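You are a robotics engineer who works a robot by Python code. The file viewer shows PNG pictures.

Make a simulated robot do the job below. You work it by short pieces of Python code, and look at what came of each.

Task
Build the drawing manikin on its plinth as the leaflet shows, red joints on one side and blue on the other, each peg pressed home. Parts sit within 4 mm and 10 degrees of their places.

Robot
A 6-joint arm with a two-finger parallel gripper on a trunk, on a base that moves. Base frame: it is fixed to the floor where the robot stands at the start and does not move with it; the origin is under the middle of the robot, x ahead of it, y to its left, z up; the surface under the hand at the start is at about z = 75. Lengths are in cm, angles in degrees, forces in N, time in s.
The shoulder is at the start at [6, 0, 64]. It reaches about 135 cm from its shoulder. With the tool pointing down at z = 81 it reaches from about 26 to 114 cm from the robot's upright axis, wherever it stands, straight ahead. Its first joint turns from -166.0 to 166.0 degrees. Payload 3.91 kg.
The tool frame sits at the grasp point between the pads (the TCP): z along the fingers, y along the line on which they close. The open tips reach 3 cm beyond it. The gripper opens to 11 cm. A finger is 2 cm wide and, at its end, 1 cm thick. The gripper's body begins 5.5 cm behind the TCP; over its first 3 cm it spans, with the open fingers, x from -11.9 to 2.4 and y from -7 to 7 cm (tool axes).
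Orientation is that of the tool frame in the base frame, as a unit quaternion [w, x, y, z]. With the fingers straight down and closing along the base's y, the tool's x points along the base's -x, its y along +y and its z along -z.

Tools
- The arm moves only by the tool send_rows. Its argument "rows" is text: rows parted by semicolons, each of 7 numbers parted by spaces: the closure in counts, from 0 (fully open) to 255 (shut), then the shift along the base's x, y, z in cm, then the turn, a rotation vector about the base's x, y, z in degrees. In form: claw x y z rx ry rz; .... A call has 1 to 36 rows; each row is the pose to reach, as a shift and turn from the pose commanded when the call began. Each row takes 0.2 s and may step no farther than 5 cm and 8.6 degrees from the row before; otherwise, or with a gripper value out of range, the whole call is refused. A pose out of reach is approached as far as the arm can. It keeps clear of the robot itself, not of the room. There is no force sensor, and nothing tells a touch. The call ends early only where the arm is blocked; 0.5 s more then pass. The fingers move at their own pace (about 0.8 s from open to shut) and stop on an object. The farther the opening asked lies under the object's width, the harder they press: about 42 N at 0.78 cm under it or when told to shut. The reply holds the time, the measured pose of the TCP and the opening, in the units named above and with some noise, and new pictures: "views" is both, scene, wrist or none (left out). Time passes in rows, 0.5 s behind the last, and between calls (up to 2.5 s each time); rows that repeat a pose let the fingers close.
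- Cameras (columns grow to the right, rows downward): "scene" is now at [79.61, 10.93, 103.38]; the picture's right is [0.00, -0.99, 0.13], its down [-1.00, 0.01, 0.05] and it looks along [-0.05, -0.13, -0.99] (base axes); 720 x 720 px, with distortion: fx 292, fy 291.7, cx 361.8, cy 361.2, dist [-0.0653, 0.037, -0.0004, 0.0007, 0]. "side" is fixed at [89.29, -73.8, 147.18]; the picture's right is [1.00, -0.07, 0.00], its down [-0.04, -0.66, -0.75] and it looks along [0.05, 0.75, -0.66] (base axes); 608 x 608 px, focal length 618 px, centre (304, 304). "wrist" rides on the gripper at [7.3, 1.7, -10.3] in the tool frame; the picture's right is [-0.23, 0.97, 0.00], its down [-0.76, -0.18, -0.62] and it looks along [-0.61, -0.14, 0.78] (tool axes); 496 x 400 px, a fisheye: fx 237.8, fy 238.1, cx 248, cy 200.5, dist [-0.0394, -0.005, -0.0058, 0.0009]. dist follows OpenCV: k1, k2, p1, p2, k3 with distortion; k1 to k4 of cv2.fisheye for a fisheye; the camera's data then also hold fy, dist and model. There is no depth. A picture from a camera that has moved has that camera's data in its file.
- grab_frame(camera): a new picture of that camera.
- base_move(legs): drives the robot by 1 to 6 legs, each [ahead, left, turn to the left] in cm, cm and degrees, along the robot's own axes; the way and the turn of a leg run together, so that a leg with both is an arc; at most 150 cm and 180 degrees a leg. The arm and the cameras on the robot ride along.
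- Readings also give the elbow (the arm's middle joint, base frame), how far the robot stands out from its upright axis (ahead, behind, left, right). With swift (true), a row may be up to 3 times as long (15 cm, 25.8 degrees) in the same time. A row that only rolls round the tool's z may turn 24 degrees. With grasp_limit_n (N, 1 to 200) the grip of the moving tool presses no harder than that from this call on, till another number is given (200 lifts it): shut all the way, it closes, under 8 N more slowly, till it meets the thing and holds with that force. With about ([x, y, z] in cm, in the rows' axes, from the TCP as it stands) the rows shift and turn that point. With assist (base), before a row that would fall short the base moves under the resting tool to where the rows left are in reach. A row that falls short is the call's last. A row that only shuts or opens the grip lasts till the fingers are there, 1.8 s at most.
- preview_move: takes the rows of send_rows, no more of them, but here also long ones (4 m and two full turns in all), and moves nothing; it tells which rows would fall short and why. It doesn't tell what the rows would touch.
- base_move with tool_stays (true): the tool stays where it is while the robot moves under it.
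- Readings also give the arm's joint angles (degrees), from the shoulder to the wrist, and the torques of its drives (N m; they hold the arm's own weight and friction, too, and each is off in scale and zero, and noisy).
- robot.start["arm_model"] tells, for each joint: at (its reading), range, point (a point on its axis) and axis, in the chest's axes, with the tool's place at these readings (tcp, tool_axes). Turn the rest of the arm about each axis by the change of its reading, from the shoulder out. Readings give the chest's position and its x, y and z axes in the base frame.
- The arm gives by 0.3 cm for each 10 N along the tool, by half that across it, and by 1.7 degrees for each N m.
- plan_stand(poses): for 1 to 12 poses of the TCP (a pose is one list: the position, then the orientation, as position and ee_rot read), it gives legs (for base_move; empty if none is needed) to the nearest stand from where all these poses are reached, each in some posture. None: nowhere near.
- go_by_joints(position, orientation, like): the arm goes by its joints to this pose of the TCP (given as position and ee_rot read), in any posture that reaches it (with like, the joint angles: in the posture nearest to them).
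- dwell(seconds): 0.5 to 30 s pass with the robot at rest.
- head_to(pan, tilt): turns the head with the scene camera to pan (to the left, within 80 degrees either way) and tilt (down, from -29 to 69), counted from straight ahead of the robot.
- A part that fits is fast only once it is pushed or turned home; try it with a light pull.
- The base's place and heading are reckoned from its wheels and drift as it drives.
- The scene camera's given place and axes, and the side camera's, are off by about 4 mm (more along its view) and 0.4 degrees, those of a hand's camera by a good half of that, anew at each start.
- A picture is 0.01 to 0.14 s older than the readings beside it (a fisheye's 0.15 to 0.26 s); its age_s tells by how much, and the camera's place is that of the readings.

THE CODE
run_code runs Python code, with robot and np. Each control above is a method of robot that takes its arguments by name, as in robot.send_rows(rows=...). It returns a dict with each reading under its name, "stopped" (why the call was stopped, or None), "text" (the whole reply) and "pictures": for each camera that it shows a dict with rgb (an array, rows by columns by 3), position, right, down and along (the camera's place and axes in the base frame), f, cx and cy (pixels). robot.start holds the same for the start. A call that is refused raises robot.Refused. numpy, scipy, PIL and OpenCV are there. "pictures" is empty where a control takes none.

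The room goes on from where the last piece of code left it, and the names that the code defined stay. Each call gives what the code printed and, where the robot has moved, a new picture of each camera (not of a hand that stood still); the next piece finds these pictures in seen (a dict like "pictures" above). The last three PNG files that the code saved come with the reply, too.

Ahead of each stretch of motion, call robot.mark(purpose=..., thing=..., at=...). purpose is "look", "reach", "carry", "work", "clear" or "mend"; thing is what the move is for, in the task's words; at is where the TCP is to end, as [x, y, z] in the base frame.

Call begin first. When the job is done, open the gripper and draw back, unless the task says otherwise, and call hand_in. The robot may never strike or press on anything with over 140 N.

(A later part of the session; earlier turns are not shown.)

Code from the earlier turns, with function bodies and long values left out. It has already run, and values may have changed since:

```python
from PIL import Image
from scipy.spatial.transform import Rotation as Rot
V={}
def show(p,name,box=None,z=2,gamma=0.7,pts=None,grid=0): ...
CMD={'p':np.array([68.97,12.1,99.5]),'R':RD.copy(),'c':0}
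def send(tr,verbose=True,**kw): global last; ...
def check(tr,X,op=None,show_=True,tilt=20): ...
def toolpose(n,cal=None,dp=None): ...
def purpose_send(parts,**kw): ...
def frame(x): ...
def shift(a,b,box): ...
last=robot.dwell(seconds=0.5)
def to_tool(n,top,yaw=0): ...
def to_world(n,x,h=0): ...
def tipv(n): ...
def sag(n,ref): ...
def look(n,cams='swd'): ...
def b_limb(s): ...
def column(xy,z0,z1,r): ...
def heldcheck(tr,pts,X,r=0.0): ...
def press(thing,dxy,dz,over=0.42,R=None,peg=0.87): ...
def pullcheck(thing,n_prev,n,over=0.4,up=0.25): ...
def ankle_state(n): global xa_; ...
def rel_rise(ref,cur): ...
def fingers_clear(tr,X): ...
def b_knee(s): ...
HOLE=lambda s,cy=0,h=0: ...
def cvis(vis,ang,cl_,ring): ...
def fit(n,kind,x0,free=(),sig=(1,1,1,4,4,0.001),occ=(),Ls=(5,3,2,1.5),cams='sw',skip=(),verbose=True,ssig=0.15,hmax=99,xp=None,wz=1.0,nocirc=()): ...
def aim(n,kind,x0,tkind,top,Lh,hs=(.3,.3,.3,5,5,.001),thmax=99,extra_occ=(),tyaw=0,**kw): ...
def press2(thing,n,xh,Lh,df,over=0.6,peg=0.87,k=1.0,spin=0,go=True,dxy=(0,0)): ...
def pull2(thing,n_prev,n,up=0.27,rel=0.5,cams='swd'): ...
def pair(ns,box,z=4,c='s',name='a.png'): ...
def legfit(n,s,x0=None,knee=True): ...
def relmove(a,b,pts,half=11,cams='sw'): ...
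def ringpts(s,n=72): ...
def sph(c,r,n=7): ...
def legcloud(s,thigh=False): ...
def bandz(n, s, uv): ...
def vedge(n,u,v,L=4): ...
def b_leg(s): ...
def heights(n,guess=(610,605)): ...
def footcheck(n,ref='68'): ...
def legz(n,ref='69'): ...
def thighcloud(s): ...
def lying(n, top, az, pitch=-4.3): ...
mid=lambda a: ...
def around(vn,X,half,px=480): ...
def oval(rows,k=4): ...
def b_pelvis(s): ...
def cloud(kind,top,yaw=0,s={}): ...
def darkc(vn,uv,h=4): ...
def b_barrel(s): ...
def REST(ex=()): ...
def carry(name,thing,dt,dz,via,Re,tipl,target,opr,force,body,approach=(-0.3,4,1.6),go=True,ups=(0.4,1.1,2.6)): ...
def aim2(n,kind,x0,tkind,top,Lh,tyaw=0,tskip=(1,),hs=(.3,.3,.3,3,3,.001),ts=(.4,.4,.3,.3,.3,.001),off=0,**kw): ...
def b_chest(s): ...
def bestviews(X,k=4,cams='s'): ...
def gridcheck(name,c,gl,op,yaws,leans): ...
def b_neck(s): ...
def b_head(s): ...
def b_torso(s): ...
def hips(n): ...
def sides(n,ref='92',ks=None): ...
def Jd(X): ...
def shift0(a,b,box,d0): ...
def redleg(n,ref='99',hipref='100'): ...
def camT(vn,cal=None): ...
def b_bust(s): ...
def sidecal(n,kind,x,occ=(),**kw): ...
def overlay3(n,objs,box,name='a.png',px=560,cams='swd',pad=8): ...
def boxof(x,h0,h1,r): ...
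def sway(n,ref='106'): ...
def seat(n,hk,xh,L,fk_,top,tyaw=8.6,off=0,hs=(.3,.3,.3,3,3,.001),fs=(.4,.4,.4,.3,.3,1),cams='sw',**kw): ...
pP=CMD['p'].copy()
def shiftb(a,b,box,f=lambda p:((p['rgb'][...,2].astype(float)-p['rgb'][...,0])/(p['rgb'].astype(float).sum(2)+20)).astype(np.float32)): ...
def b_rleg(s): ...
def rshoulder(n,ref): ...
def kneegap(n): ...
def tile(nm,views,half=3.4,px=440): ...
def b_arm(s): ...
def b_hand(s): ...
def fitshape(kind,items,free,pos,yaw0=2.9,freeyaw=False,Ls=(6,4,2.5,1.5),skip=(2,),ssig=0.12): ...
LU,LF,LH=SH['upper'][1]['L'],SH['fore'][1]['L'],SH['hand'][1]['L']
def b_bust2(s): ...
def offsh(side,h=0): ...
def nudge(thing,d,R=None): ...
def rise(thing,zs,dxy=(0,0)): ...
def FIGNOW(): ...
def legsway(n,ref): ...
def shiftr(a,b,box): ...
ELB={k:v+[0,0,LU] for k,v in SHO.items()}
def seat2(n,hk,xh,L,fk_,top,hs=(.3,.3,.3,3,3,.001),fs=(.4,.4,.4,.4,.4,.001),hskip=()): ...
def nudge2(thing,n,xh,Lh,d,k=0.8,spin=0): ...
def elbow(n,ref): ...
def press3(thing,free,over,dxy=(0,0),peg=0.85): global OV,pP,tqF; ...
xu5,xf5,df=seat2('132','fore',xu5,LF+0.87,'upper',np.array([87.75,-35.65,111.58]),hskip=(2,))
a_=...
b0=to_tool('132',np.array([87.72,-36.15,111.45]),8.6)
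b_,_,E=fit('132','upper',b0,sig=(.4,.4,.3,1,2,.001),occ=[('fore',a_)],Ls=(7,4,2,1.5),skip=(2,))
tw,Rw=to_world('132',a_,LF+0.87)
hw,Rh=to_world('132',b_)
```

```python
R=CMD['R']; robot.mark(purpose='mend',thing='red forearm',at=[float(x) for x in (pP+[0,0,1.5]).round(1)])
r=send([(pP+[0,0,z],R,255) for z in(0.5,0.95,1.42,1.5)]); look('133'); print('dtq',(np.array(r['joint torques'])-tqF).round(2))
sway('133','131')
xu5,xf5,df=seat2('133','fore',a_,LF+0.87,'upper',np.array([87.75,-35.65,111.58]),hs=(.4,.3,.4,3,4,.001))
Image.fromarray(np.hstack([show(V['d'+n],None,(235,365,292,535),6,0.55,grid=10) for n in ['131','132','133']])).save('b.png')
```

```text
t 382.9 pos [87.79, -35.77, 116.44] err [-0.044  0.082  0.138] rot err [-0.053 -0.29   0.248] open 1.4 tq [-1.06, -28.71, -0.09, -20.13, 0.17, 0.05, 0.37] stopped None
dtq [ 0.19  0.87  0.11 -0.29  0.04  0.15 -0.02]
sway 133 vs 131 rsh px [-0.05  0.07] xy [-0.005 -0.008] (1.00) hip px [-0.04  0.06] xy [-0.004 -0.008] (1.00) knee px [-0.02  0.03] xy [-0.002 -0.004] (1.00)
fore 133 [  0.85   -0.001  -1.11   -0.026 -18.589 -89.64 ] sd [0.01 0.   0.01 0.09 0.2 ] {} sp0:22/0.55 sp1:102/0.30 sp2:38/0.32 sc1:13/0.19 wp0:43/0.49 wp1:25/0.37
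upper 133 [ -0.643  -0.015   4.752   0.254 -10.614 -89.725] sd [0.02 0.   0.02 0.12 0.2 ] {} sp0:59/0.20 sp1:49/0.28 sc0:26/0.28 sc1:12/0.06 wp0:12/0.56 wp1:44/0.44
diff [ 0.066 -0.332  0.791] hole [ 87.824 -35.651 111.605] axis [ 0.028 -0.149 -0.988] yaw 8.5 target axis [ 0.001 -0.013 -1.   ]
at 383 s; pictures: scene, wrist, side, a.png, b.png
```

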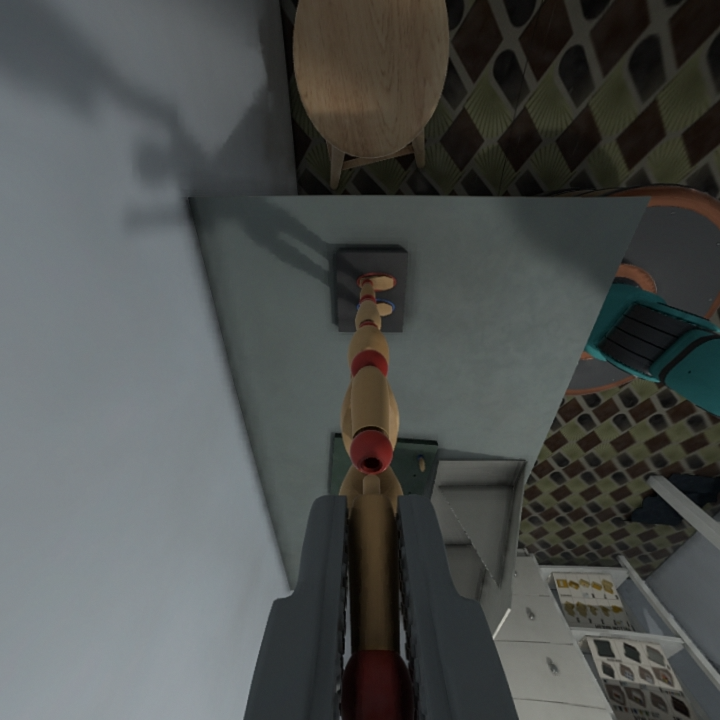

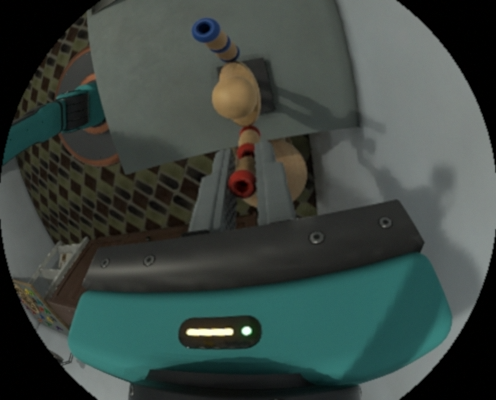

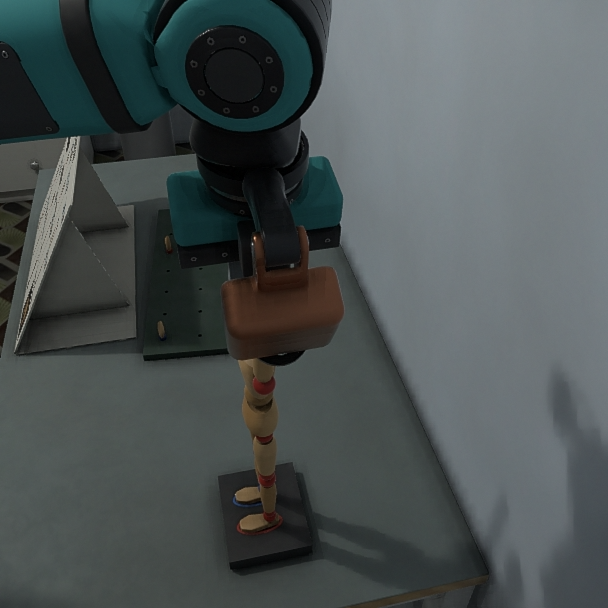

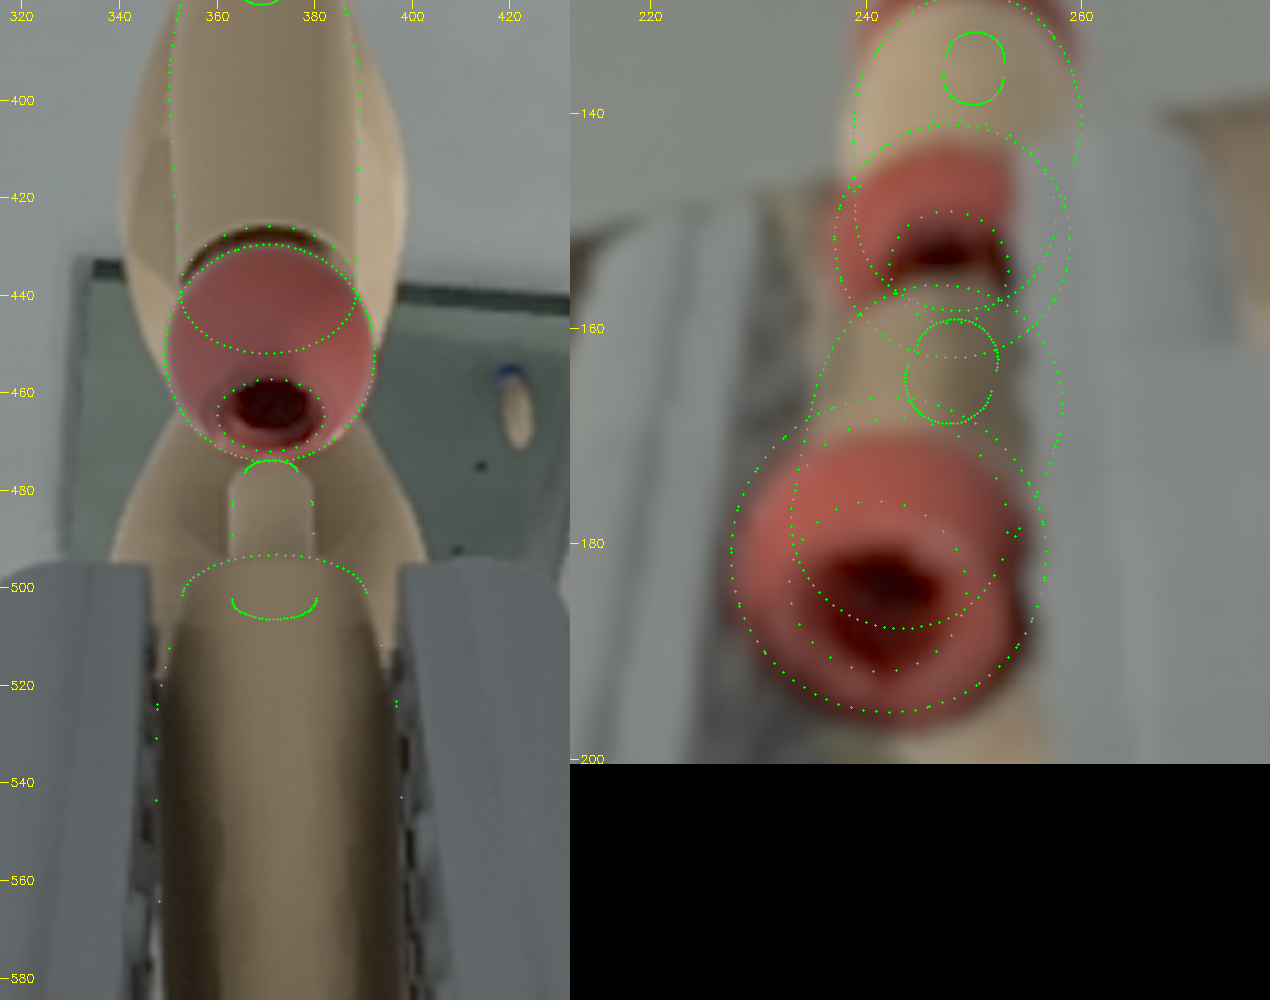

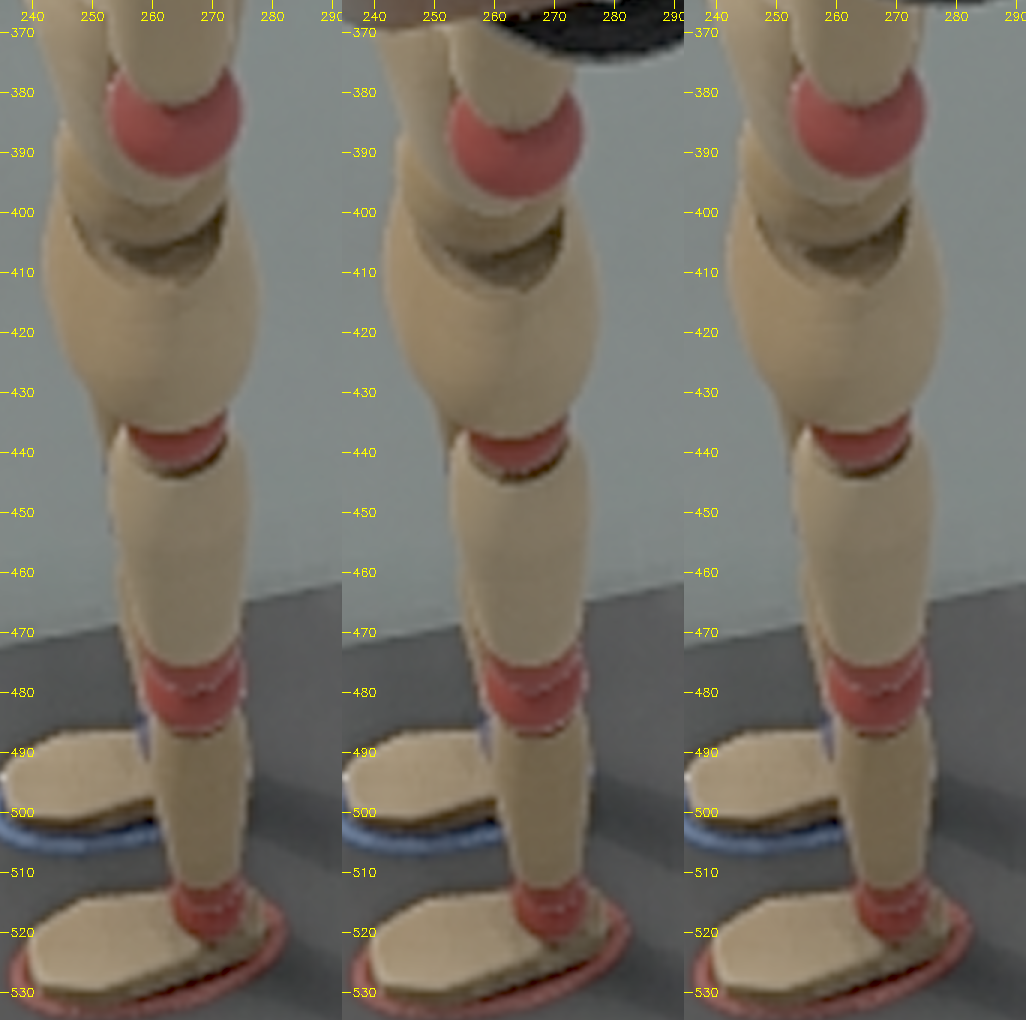

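```python
t_,R_=toolpose('133'); tt,RR=frame(xu5); tip=tt+RR[:,2]*(LF+0.87); a=R_@RR[:,2]; want=np.array([0.001,-0.008,-1.]); v=np.cross(a,want/np.linalg.norm(want)); ang=np.arcsin(np.linalg.norm(v)); v=v/np.linalg.norm(v)*ang
R0=CMD['R']; p0=CMD['p']; tipw=p0+R0@tip; goal=tipw+np.array([-0.05,0.33+0.05,-0.32]); tr=[]
for f_ in(0.35,0.75,0.96,1.0):
    Rf=Rot.from_rotvec(v*f_).as_matrix()@R0; tr.append((tipw+(goal-tipw)*np.array([f_,f_,f_**2])-Rf@tip,Rf,255))
check(tr,FIGNOW(),op=1.4)
r=purpose_send([(('mend','red forearm'),tr)]); look('134')
xu5,xf5,df=seat2('134','fore',xu5,LF+0.87,'upper',np.array([87.8,-35.65,111.6]))
```

```text
rows 4 {'fore': 18.5, 'wrist': 19.0, 'body': 9.4, 'neck': 12.6, 'wcam': 11.7, 'scam': 9.4, 'brk': 15.1, 'fing': 1.3} q end [ 13.   8.   0.  73.  17. 106.  72.] j6 max 106.0 j7 72.0 72.0
t 383.9 pos [87.95, -35.93, 116.02] err [0.059 0.107 0.059] rot err [-0.152 -0.334  0.254] open 1.4 tq [-0.51, -29.21, -0.29, -20.06, 0.32, -0.05, 0.38] stopped None
fore 134 [  0.814  -0.     -1.124  -0.052 -18.307 -89.64 ] sd [0.01 0.   0.01 0.09 0.24] {} sp0:18/0.69 sp1:101/0.25 sp2:30/0.39 sc1:13/0.10 wp0:48/0.59 wp1:30/0.22
upper 134 [ -1.097  -0.047   4.324  -0.155 -18.643 -89.697] sd [0.02 0.   0.02 0.11 0.21] {} sp0:72/0.21 sp1:61/0.31 sc0:34/0.31 sc1:14/0.06 wp0:1/0.49 wp1:19/0.19
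diff [0.034 0.112 0.472] hole [ 87.763 -35.663 111.591] axis [ 0.002 -0.004 -1.   ] yaw 8.5 target axis [ 0.005 -0.01  -1.   ]
at 384 s; pictures: scene, wrist, side, a.png
```

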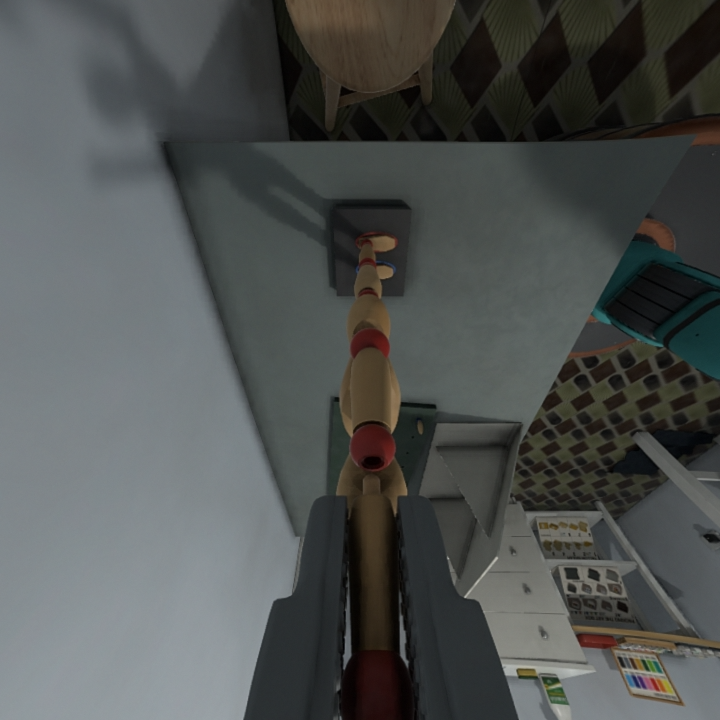

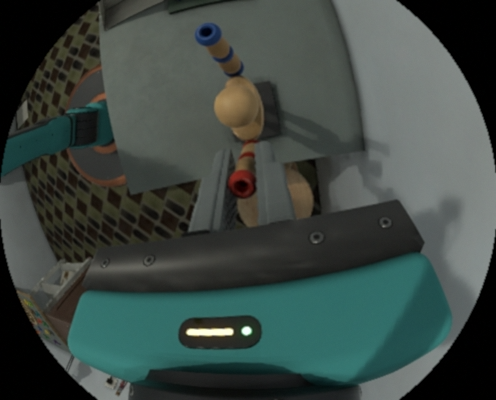

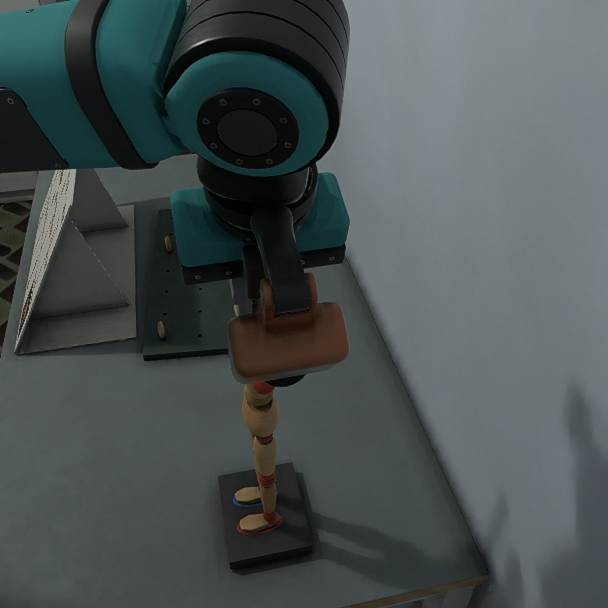

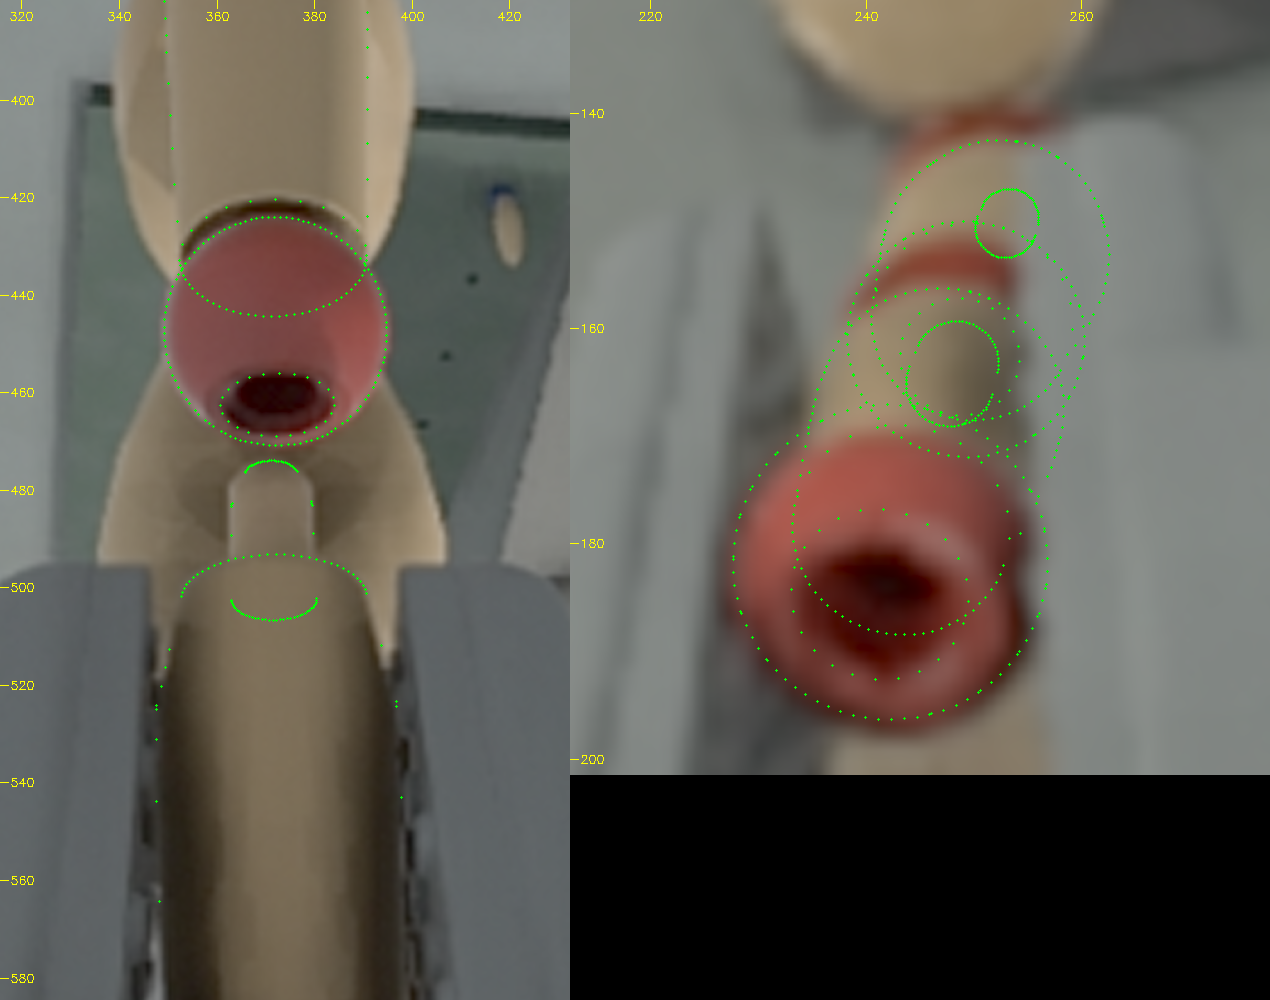

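```python
tq0=np.array(last['joint torques']); d_=np.array([-0.02,-0.14,-0.36]); p=CMD['p']+d_
robot.mark(purpose='mend',thing='red forearm',at=[float(x) for x in p.round(1)])
r=send([(CMD['p']+d_*[1,1,0.6],CMD['R'],255),(p,CMD['R'],255)]); look('135'); print('dtq',(np.array(r['joint torques'])-tq0).round(2))
xu5,xf5,df=seat2('135','fore',xu5,LF+0.87,'upper',np.array([87.8,-35.65,111.6])); legsway('135','134')
```

```text
t 384.7 pos [88.05, -36.11, 115.69] err [0.179 0.067 0.089] rot err [-0.249 -0.274  0.342] open 1.4 tq [-0.6, -30.3, 0.0, -19.99, 0.19, 0.03, 0.3] stopped None
dtq [-0.09 -1.09  0.29  0.07 -0.13  0.08 -0.08]
fore 135 [  0.814   0.004  -1.123   0.079 -18.396 -89.64 ] sd [0.01 0.   0.01 0.09 0.2 ] {} sp0:19/0.65 sp1:107/0.26 sp2:42/0.27 sc1:13/0.06 wp0:50/0.61 wp1:30/0.36
upper 135 [ -0.845  -0.096   3.983  -0.229 -18.675 -89.733] sd [0.02 0.   0.02 0.11 0.22] {} sp0:54/0.11 sp1:62/0.31 sc0:8/0.37 sc1:14/0.10 wp0:5/0.99 wp1:22/0.31
diff [ 0.098 -0.022  0.069] hole [ 87.805 -35.686 111.588] axis [-0.001 -0.007 -1.   ] yaw 8.5 target axis [ 0.005 -0.011 -1.   ]
legs 135 vs 134 hip px [-0.01  0.01] xy [-0.001 -0.001] (1.00) knee px [-0.01 -0.  ] xy [-0.001  0.001] (1.00) ankle px [ 0.02 -0.01] xy [0.002 0.002] (1.00)
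at 385 s; pictures: scene, wrist, side, a.png
```

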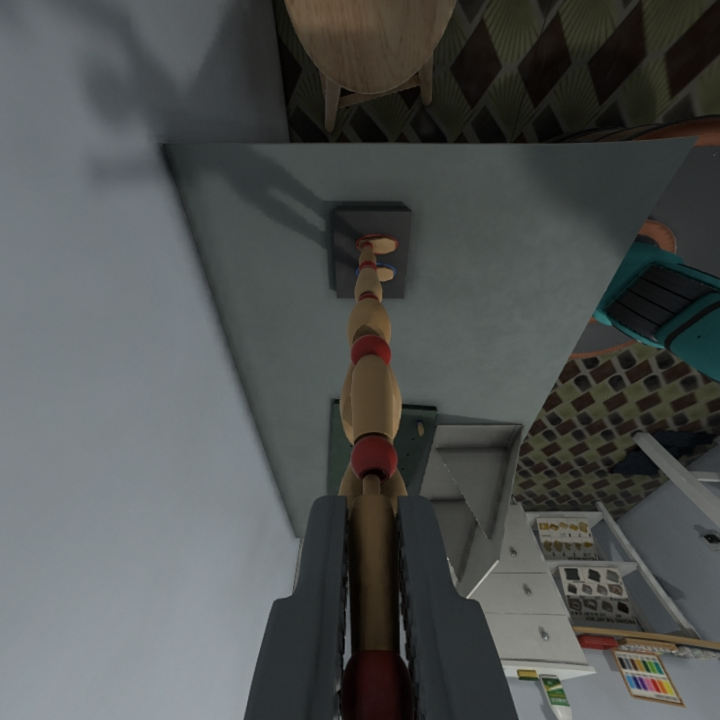

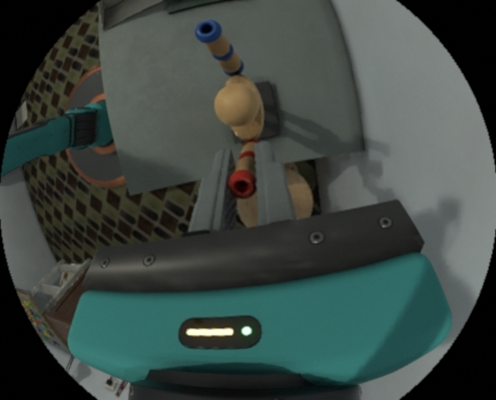

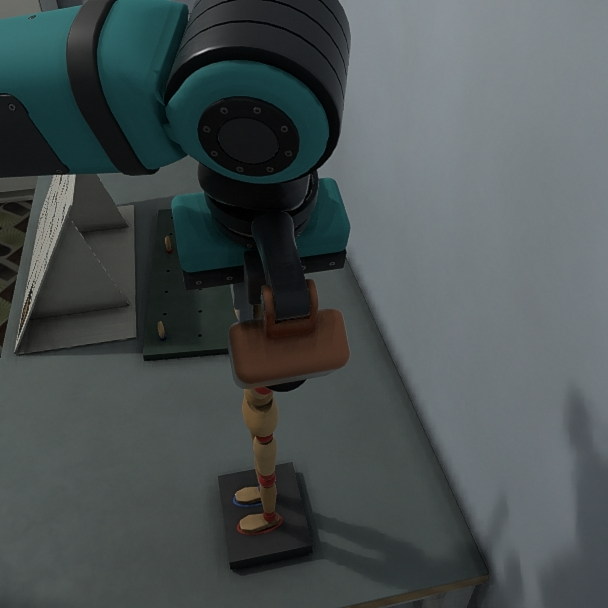

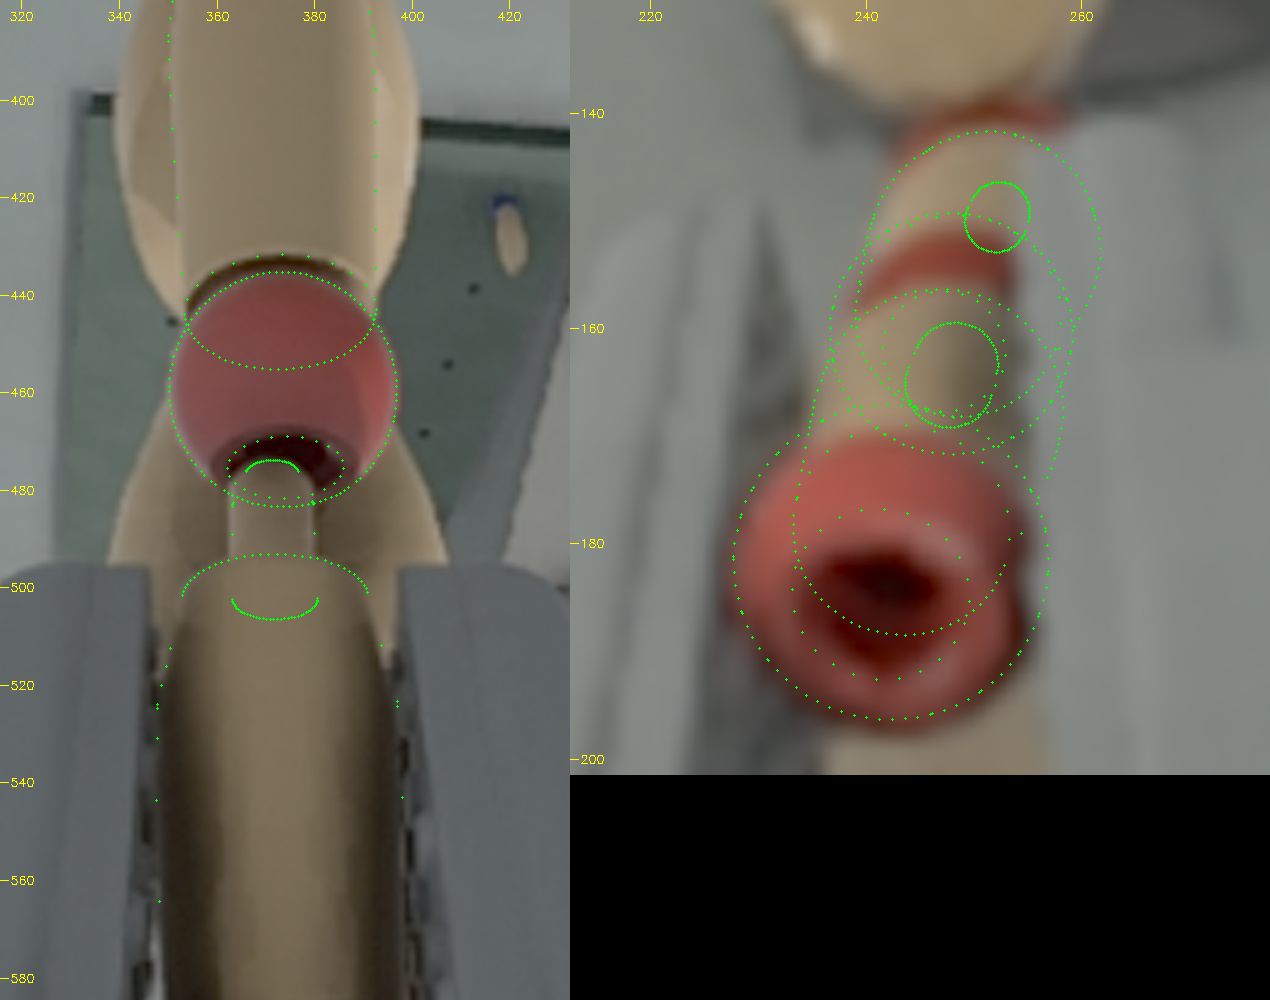

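```python
tq0=np.array(last['joint torques']); d_=np.array([-0.05,-0.02,-0.5]); p=CMD['p']+d_
robot.mark(purpose='work',thing='red forearm',at=[float(x) for x in p.round(1)])
r=send([(CMD['p']+d_*[1,1,0.3],CMD['R'],255),(p,CMD['R'],255)]); look('136'); print('dtq',(np.array(r['joint torques'])-tq0).round(2))
xu6,xf6,df=seat2('136','fore',xu5,LF+0.87,'upper',np.array([87.8,-35.65,111.6]),hskip=(2,)); legsway('136','134')
```

```text
t 385.5 pos [87.87, -36.1, 115.22] err [0.049 0.097 0.119] rot err [-0.249 -0.274  0.342] open 1.4 tq [-1.11, -30.43, -0.17, -20.03, 0.17, 0.01, 0.31] stopped None
dtq [-0.51 -0.13 -0.17 -0.04 -0.02 -0.02  0.01]
fore 136 [  0.785   0.007  -1.141   0.208 -17.647 -89.64 ] sd [0.01 0.   0.01 0.12 0.33] {} sp0:21/0.62 sp1:100/0.31 sc1:13/0.08 wp0:50/0.53 wp1:29/0.26
upper 136 [ -0.588  -0.017   3.605  -0.232 -18.98  -89.737] sd [0.02 0.   0.03 0.11 0.24] {} sp0:51/0.27 sp1:66/0.25 sc0:1/1.16 sc1:14/0.17 wp0:7/1.13 wp1:18/0.36
diff [ 0.024 -0.125 -0.363] hole [ 87.688 -35.597 111.572] axis [-0.005  0.006 -1.   ] yaw 8.5 target axis [ 0.006 -0.016 -1.   ]
legs 136 vs 134 hip px [-0.06  0.04] xy [-0.007 -0.005] (1.00) knee px [-0.02  0.01] xy [-0.002 -0.001] (1.00) ankle px [-0.02 -0.02] xy [-0.003  0.003] (1.00)
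at 385 s; pictures: scene, wrist, side, a.png
```

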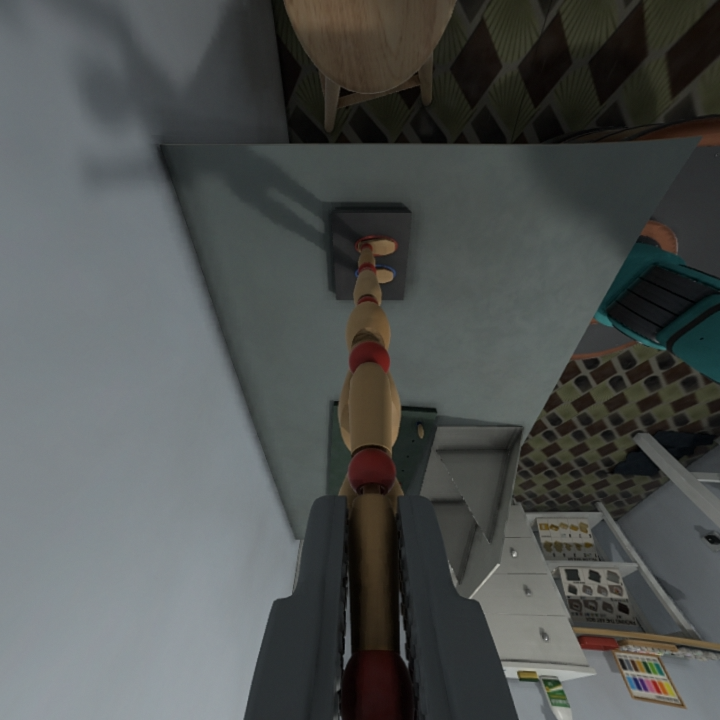

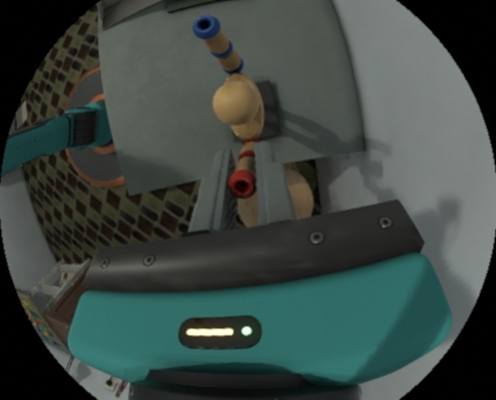

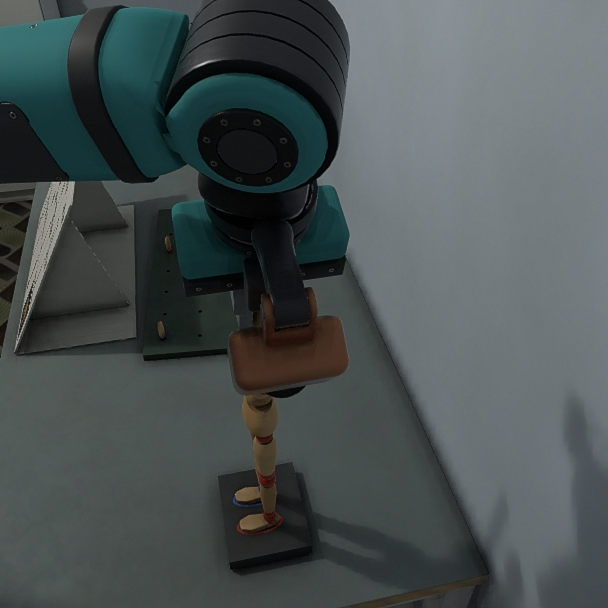

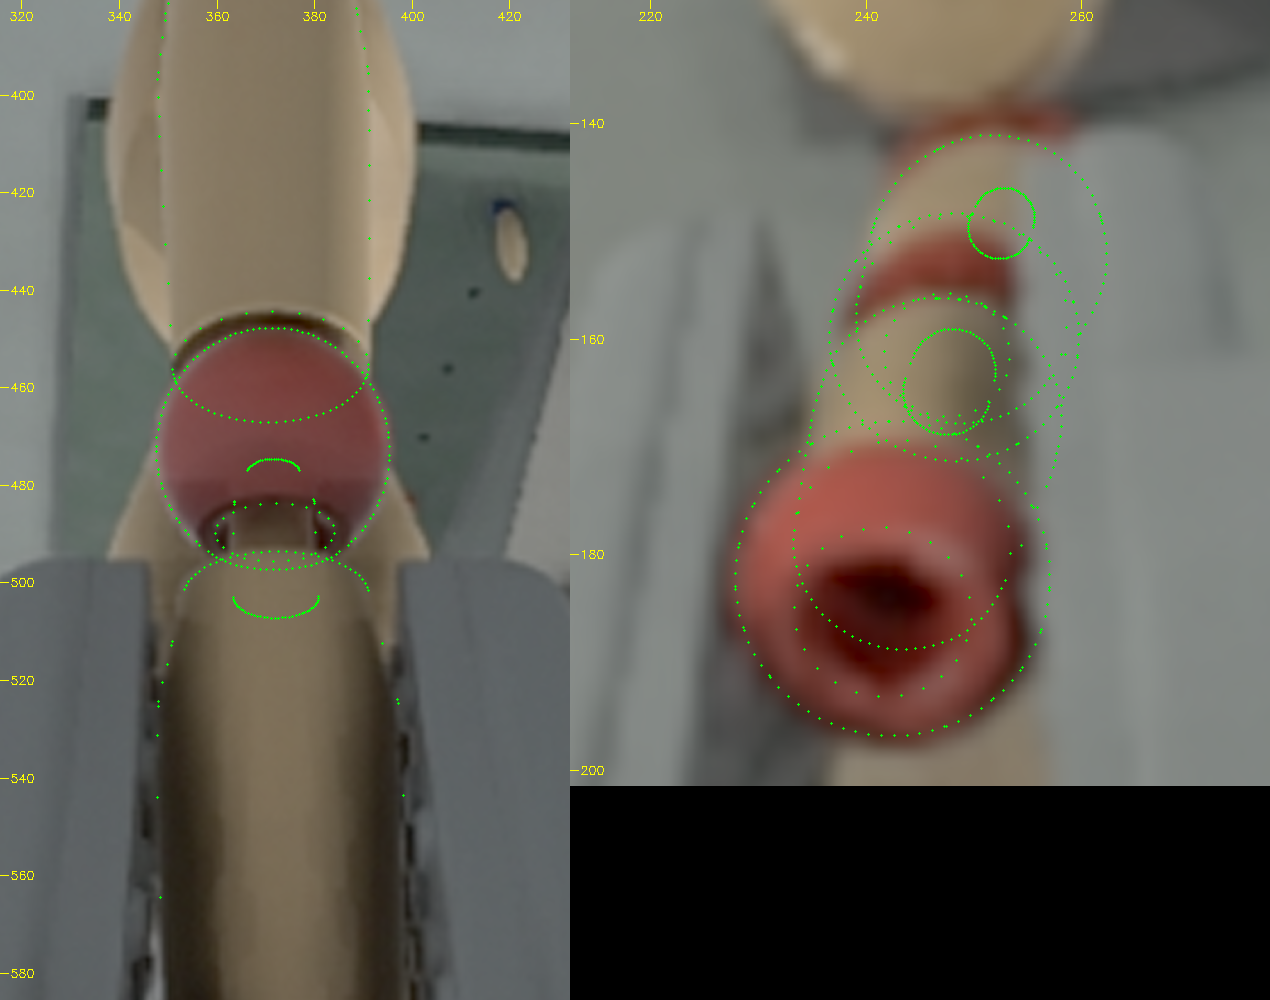

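```python
def press4(thing,depth,over,dxy=(0,0)):
    global pP,tqF,OV
    tqF=np.array(last['joint torques']); R=CMD['R']; p0=CMD['p'].copy(); OV=over
    tr=[(p0+np.r_[np.array(dxy),-z],R,255) for z in(depth*0.7,depth+over*0.45,depth+over)]
    robot.mark(purpose='work',thing=thing,at=[float(x) for x in (p0-[0,0,depth]).round(1)])
    r=send(tr); pP=CMD['p'].copy(); dq=np.array(r['joint torques'])-tqF; print('dtq',dq.round(2),'F by j2 %.1f j4 %.1f'%(dq[1]/0.62,dq[3]/0.5)); return r
r=press4('red forearm',0.45,0.42); look('137')
xu7,xf7,df=seat2('137','fore',xu5,LF+0.87,'upper',np.array([87.75,-35.75,111.56]),hskip=(2,)); legsway('137','134')
```

```text
t 386.3 pos [87.72, -36.24, 114.68] err [-0.101 -0.043  0.449] rot err [-0.385 -0.605  0.293] open 1.4 tq [-1.57, -22.4, 0.19, -14.52, -0.05, -0.06, 0.31] stopped None
dtq [-0.46  8.03  0.36  5.51 -0.22 -0.07  0.  ] F by j2 13.0 j4 11.0
fore 137 [  0.792   0.008  -1.136   0.219 -18.091 -89.64 ] sd [0.01 0.   0.01 0.12 0.25] {} sp0:22/0.70 sp1:99/0.26 sc1:13/0.11 wp0:50/0.54 wp1:34/0.32
upper 137 [ -0.491   0.009   3.164  -0.165 -18.36  -89.719] sd [0.02 0.   0.03 0.11 0.24] {} sp0:35/0.29 sp1:72/0.28 sc1:14/0.09 wp0:5/0.53 wp1:18/0.17
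diff [ 0.001 -0.121 -0.815] hole [ 87.628 -35.728 111.579] axis [ 0.    -0.004 -1.   ] yaw 8.5 target axis [ 0.007 -0.008 -1.   ]
legs 137 vs 134 hip px [-0.55 -0.25] xy [-0.057  0.036] (0.99) knee px [-0.24 -0.3 ] xy [-0.026  0.041] (0.99) ankle px [-0.03 -0.14] xy [-0.003  0.018] (0.99)
at 386 s; pictures: scene, wrist, side, a.png
```

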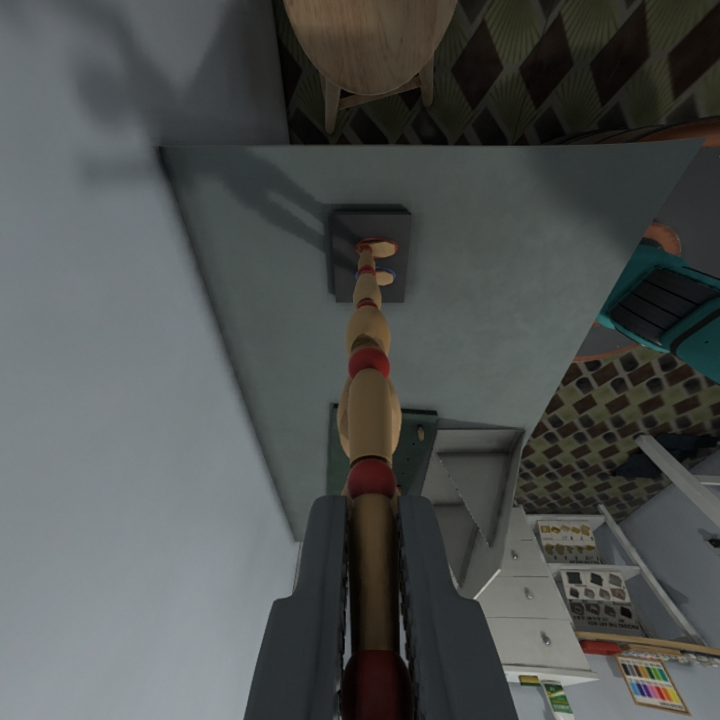

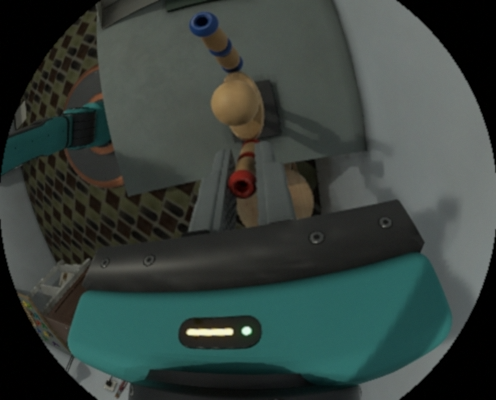

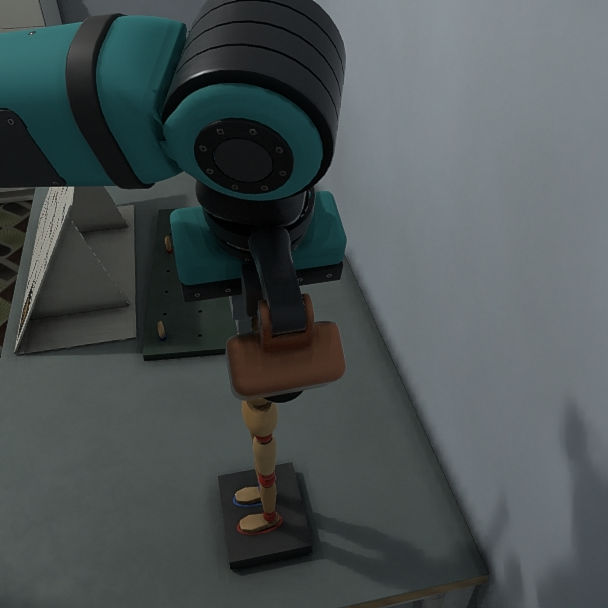

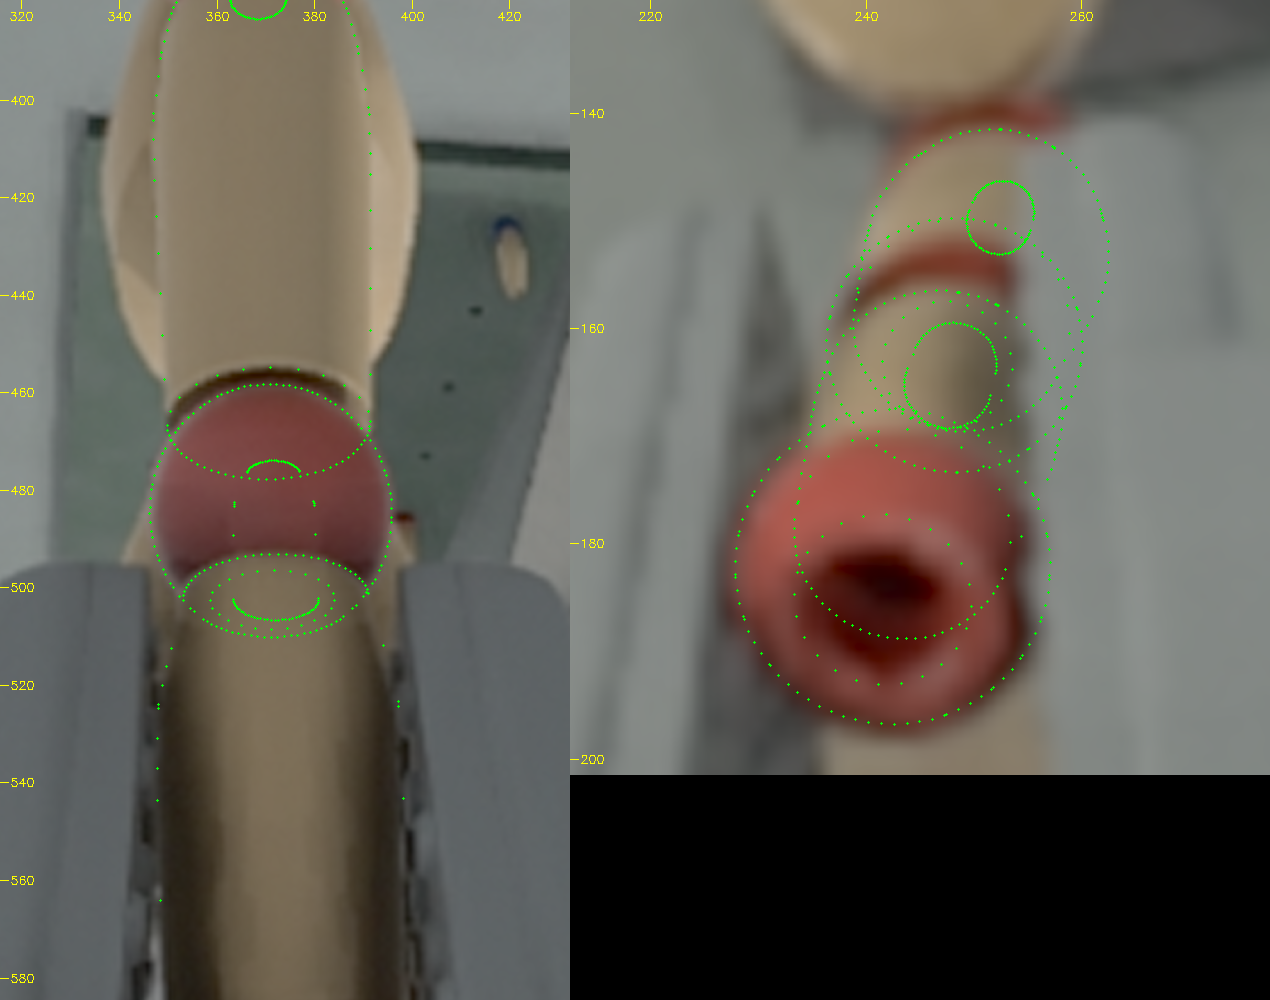

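```python
r=rise('red forearm',(0.38,0.52,0.56)); look('138')
xu8,xf8,df=seat2('138','fore',xu7,LF+0.87,'upper',np.array([87.75,-35.75,111.56]),hskip=(2,)); legsway('138','134')
print('elbow ball',shiftr(V['s137'],V['s138'],(340,450,402,488)),'shoulder ball',shiftr(V['s137'],V['s138'],(344,342,394,376)),'plinth',shift(V['s137'],V['s138'],(322,200,352,305)))
```

```text
t 387.1 pos [87.8, -36.24, 114.78] err [-0.021 -0.043 -0.011] rot err [-0.385 -0.605  0.293] open 1.4 tq [-0.88, -28.42, -0.2, -19.69, 0.42, 0.21, 0.3] stopped None
dtq [ 0.23  2.01 -0.03  0.34  0.25  0.2  -0.01] F by j2 3.2 j4 0.7
fore 138 [  0.791   0.006  -1.136   0.159 -18.09  -89.64 ] sd [0.01 0.   0.01 0.12 0.26] {} sp0:23/0.69 sp1:104/0.29 sc1:13/0.21 wp0:50/0.55 wp1:34/0.33
upper 138 [ -0.489   0.004   3.172  -0.191 -18.481 -89.698] sd [0.02 0.   0.03 0.1  0.23] {} sp0:37/0.23 sp1:68/0.25 sc1:14/0.09 wp0:6/0.60 wp1:19/0.22
diff [ 0.007 -0.126 -0.808] hole [ 87.692 -35.64  111.534] axis [-0.001 -0.006 -1.   ] yaw 8.6 target axis [ 0.006 -0.012 -1.   ]
legs 138 vs 134 hip px [-0.36 -0.31] xy [-0.036  0.042] (0.99) knee px [-0.16 -0.26] xy [-0.017  0.035] (0.99) ankle px [-0.03 -0.14] xy [-0.003  0.019] (0.99)
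elbow ball (array([ 0.14, -0.18]), 0.999) shoulder ball (array([ 0.13, -0.42]), 0.999) plinth (array([-0.09, -0.2 ], dtype=float32), 0.992)
at 387 s; pictures: scene, wrist, side, a.png
```

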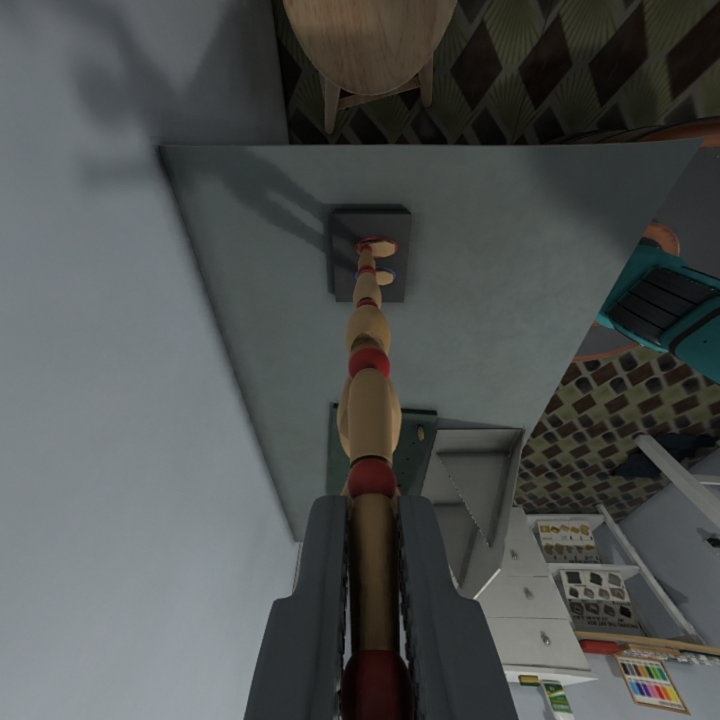

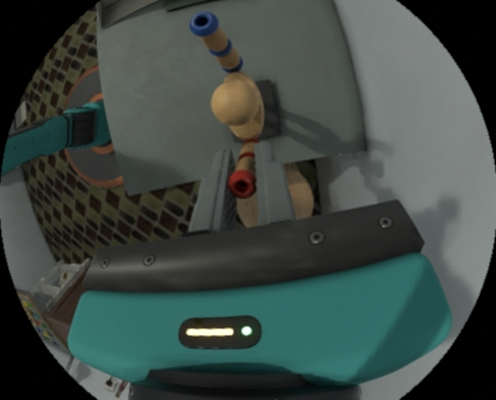

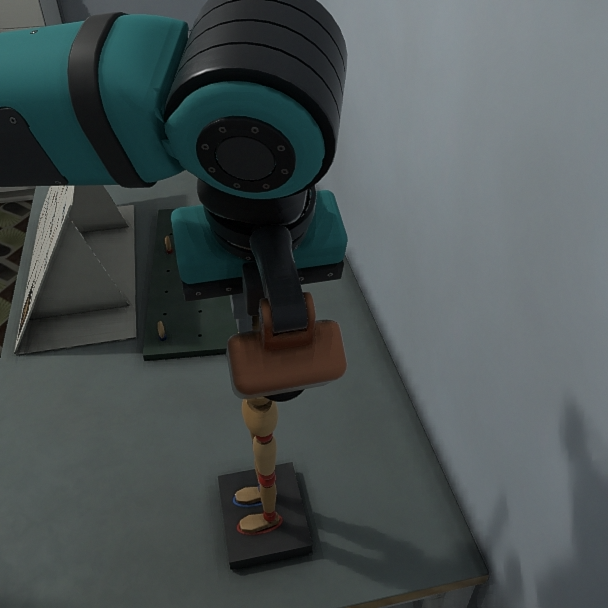

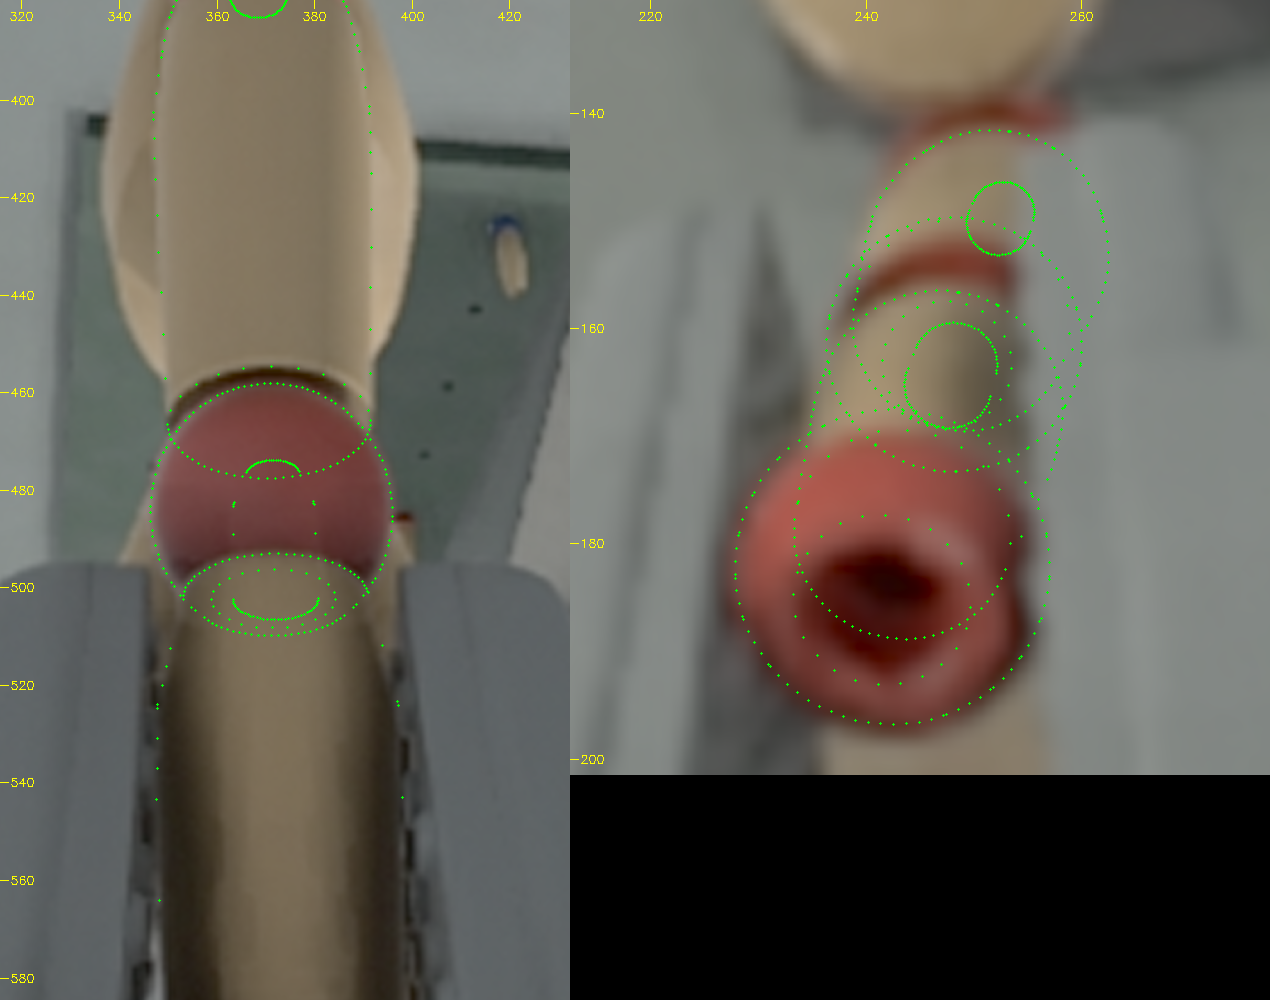

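```python
tq1=np.array(last['joint torques']); r=rise('red forearm',(0.68,)); look('139'); print('step',(np.array(r['joint torques'])-tq1).round(2))
legsway('139','134')
print('elbow ball',shiftr(V['s138'],V['s139'],(340,450,402,488)),'shoulder ball',shiftr(V['s138'],V['s139'],(344,342,394,376)),'hip',shiftr(V['s138'],V['s139'],(354,296,384,310)),'plinth',shift(V['s138'],V['s139'],(322,200,352,305)))
Image.fromarray(np.hstack([show(V['d'+n],None,(240,400,290,535),7,0.55,grid=10) for n in ['134','139']])).save('a.png')
```

```text
t 387.6 pos [87.85, -36.23, 114.8] err [ 0.029 -0.033 -0.111] rot err [-0.409 -0.286  0.344] open 1.4 tq [-1.34, -31.91, 0.02, -21.91, 0.5, 0.26, 0.38] stopped None
dtq [-0.23 -1.48  0.19 -1.88  0.33  0.25  0.07] F by j2 -2.4 j4 -3.8
step [-0.46 -3.49  0.22 -2.22  0.08  0.05  0.08]
legs 139 vs 134 hip px [-0.25 -0.12] xy [-0.026  0.017] (0.99) knee px [-0.15 -0.16] xy [-0.017  0.022] (0.99) ankle px [-0.01 -0.05] xy [-0.001  0.007] (1.00)
elbow ball (array([ 0.07, -0.23]), 0.999) shoulder ball (array([ 0.25, -0.43]), 0.999) hip (array([ 0.2 , -0.55]), 0.992) plinth (array([ 0.1 , -0.09], dtype=float32), 0.997)
at 388 s; pictures: scene, wrist, side, a.png
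```

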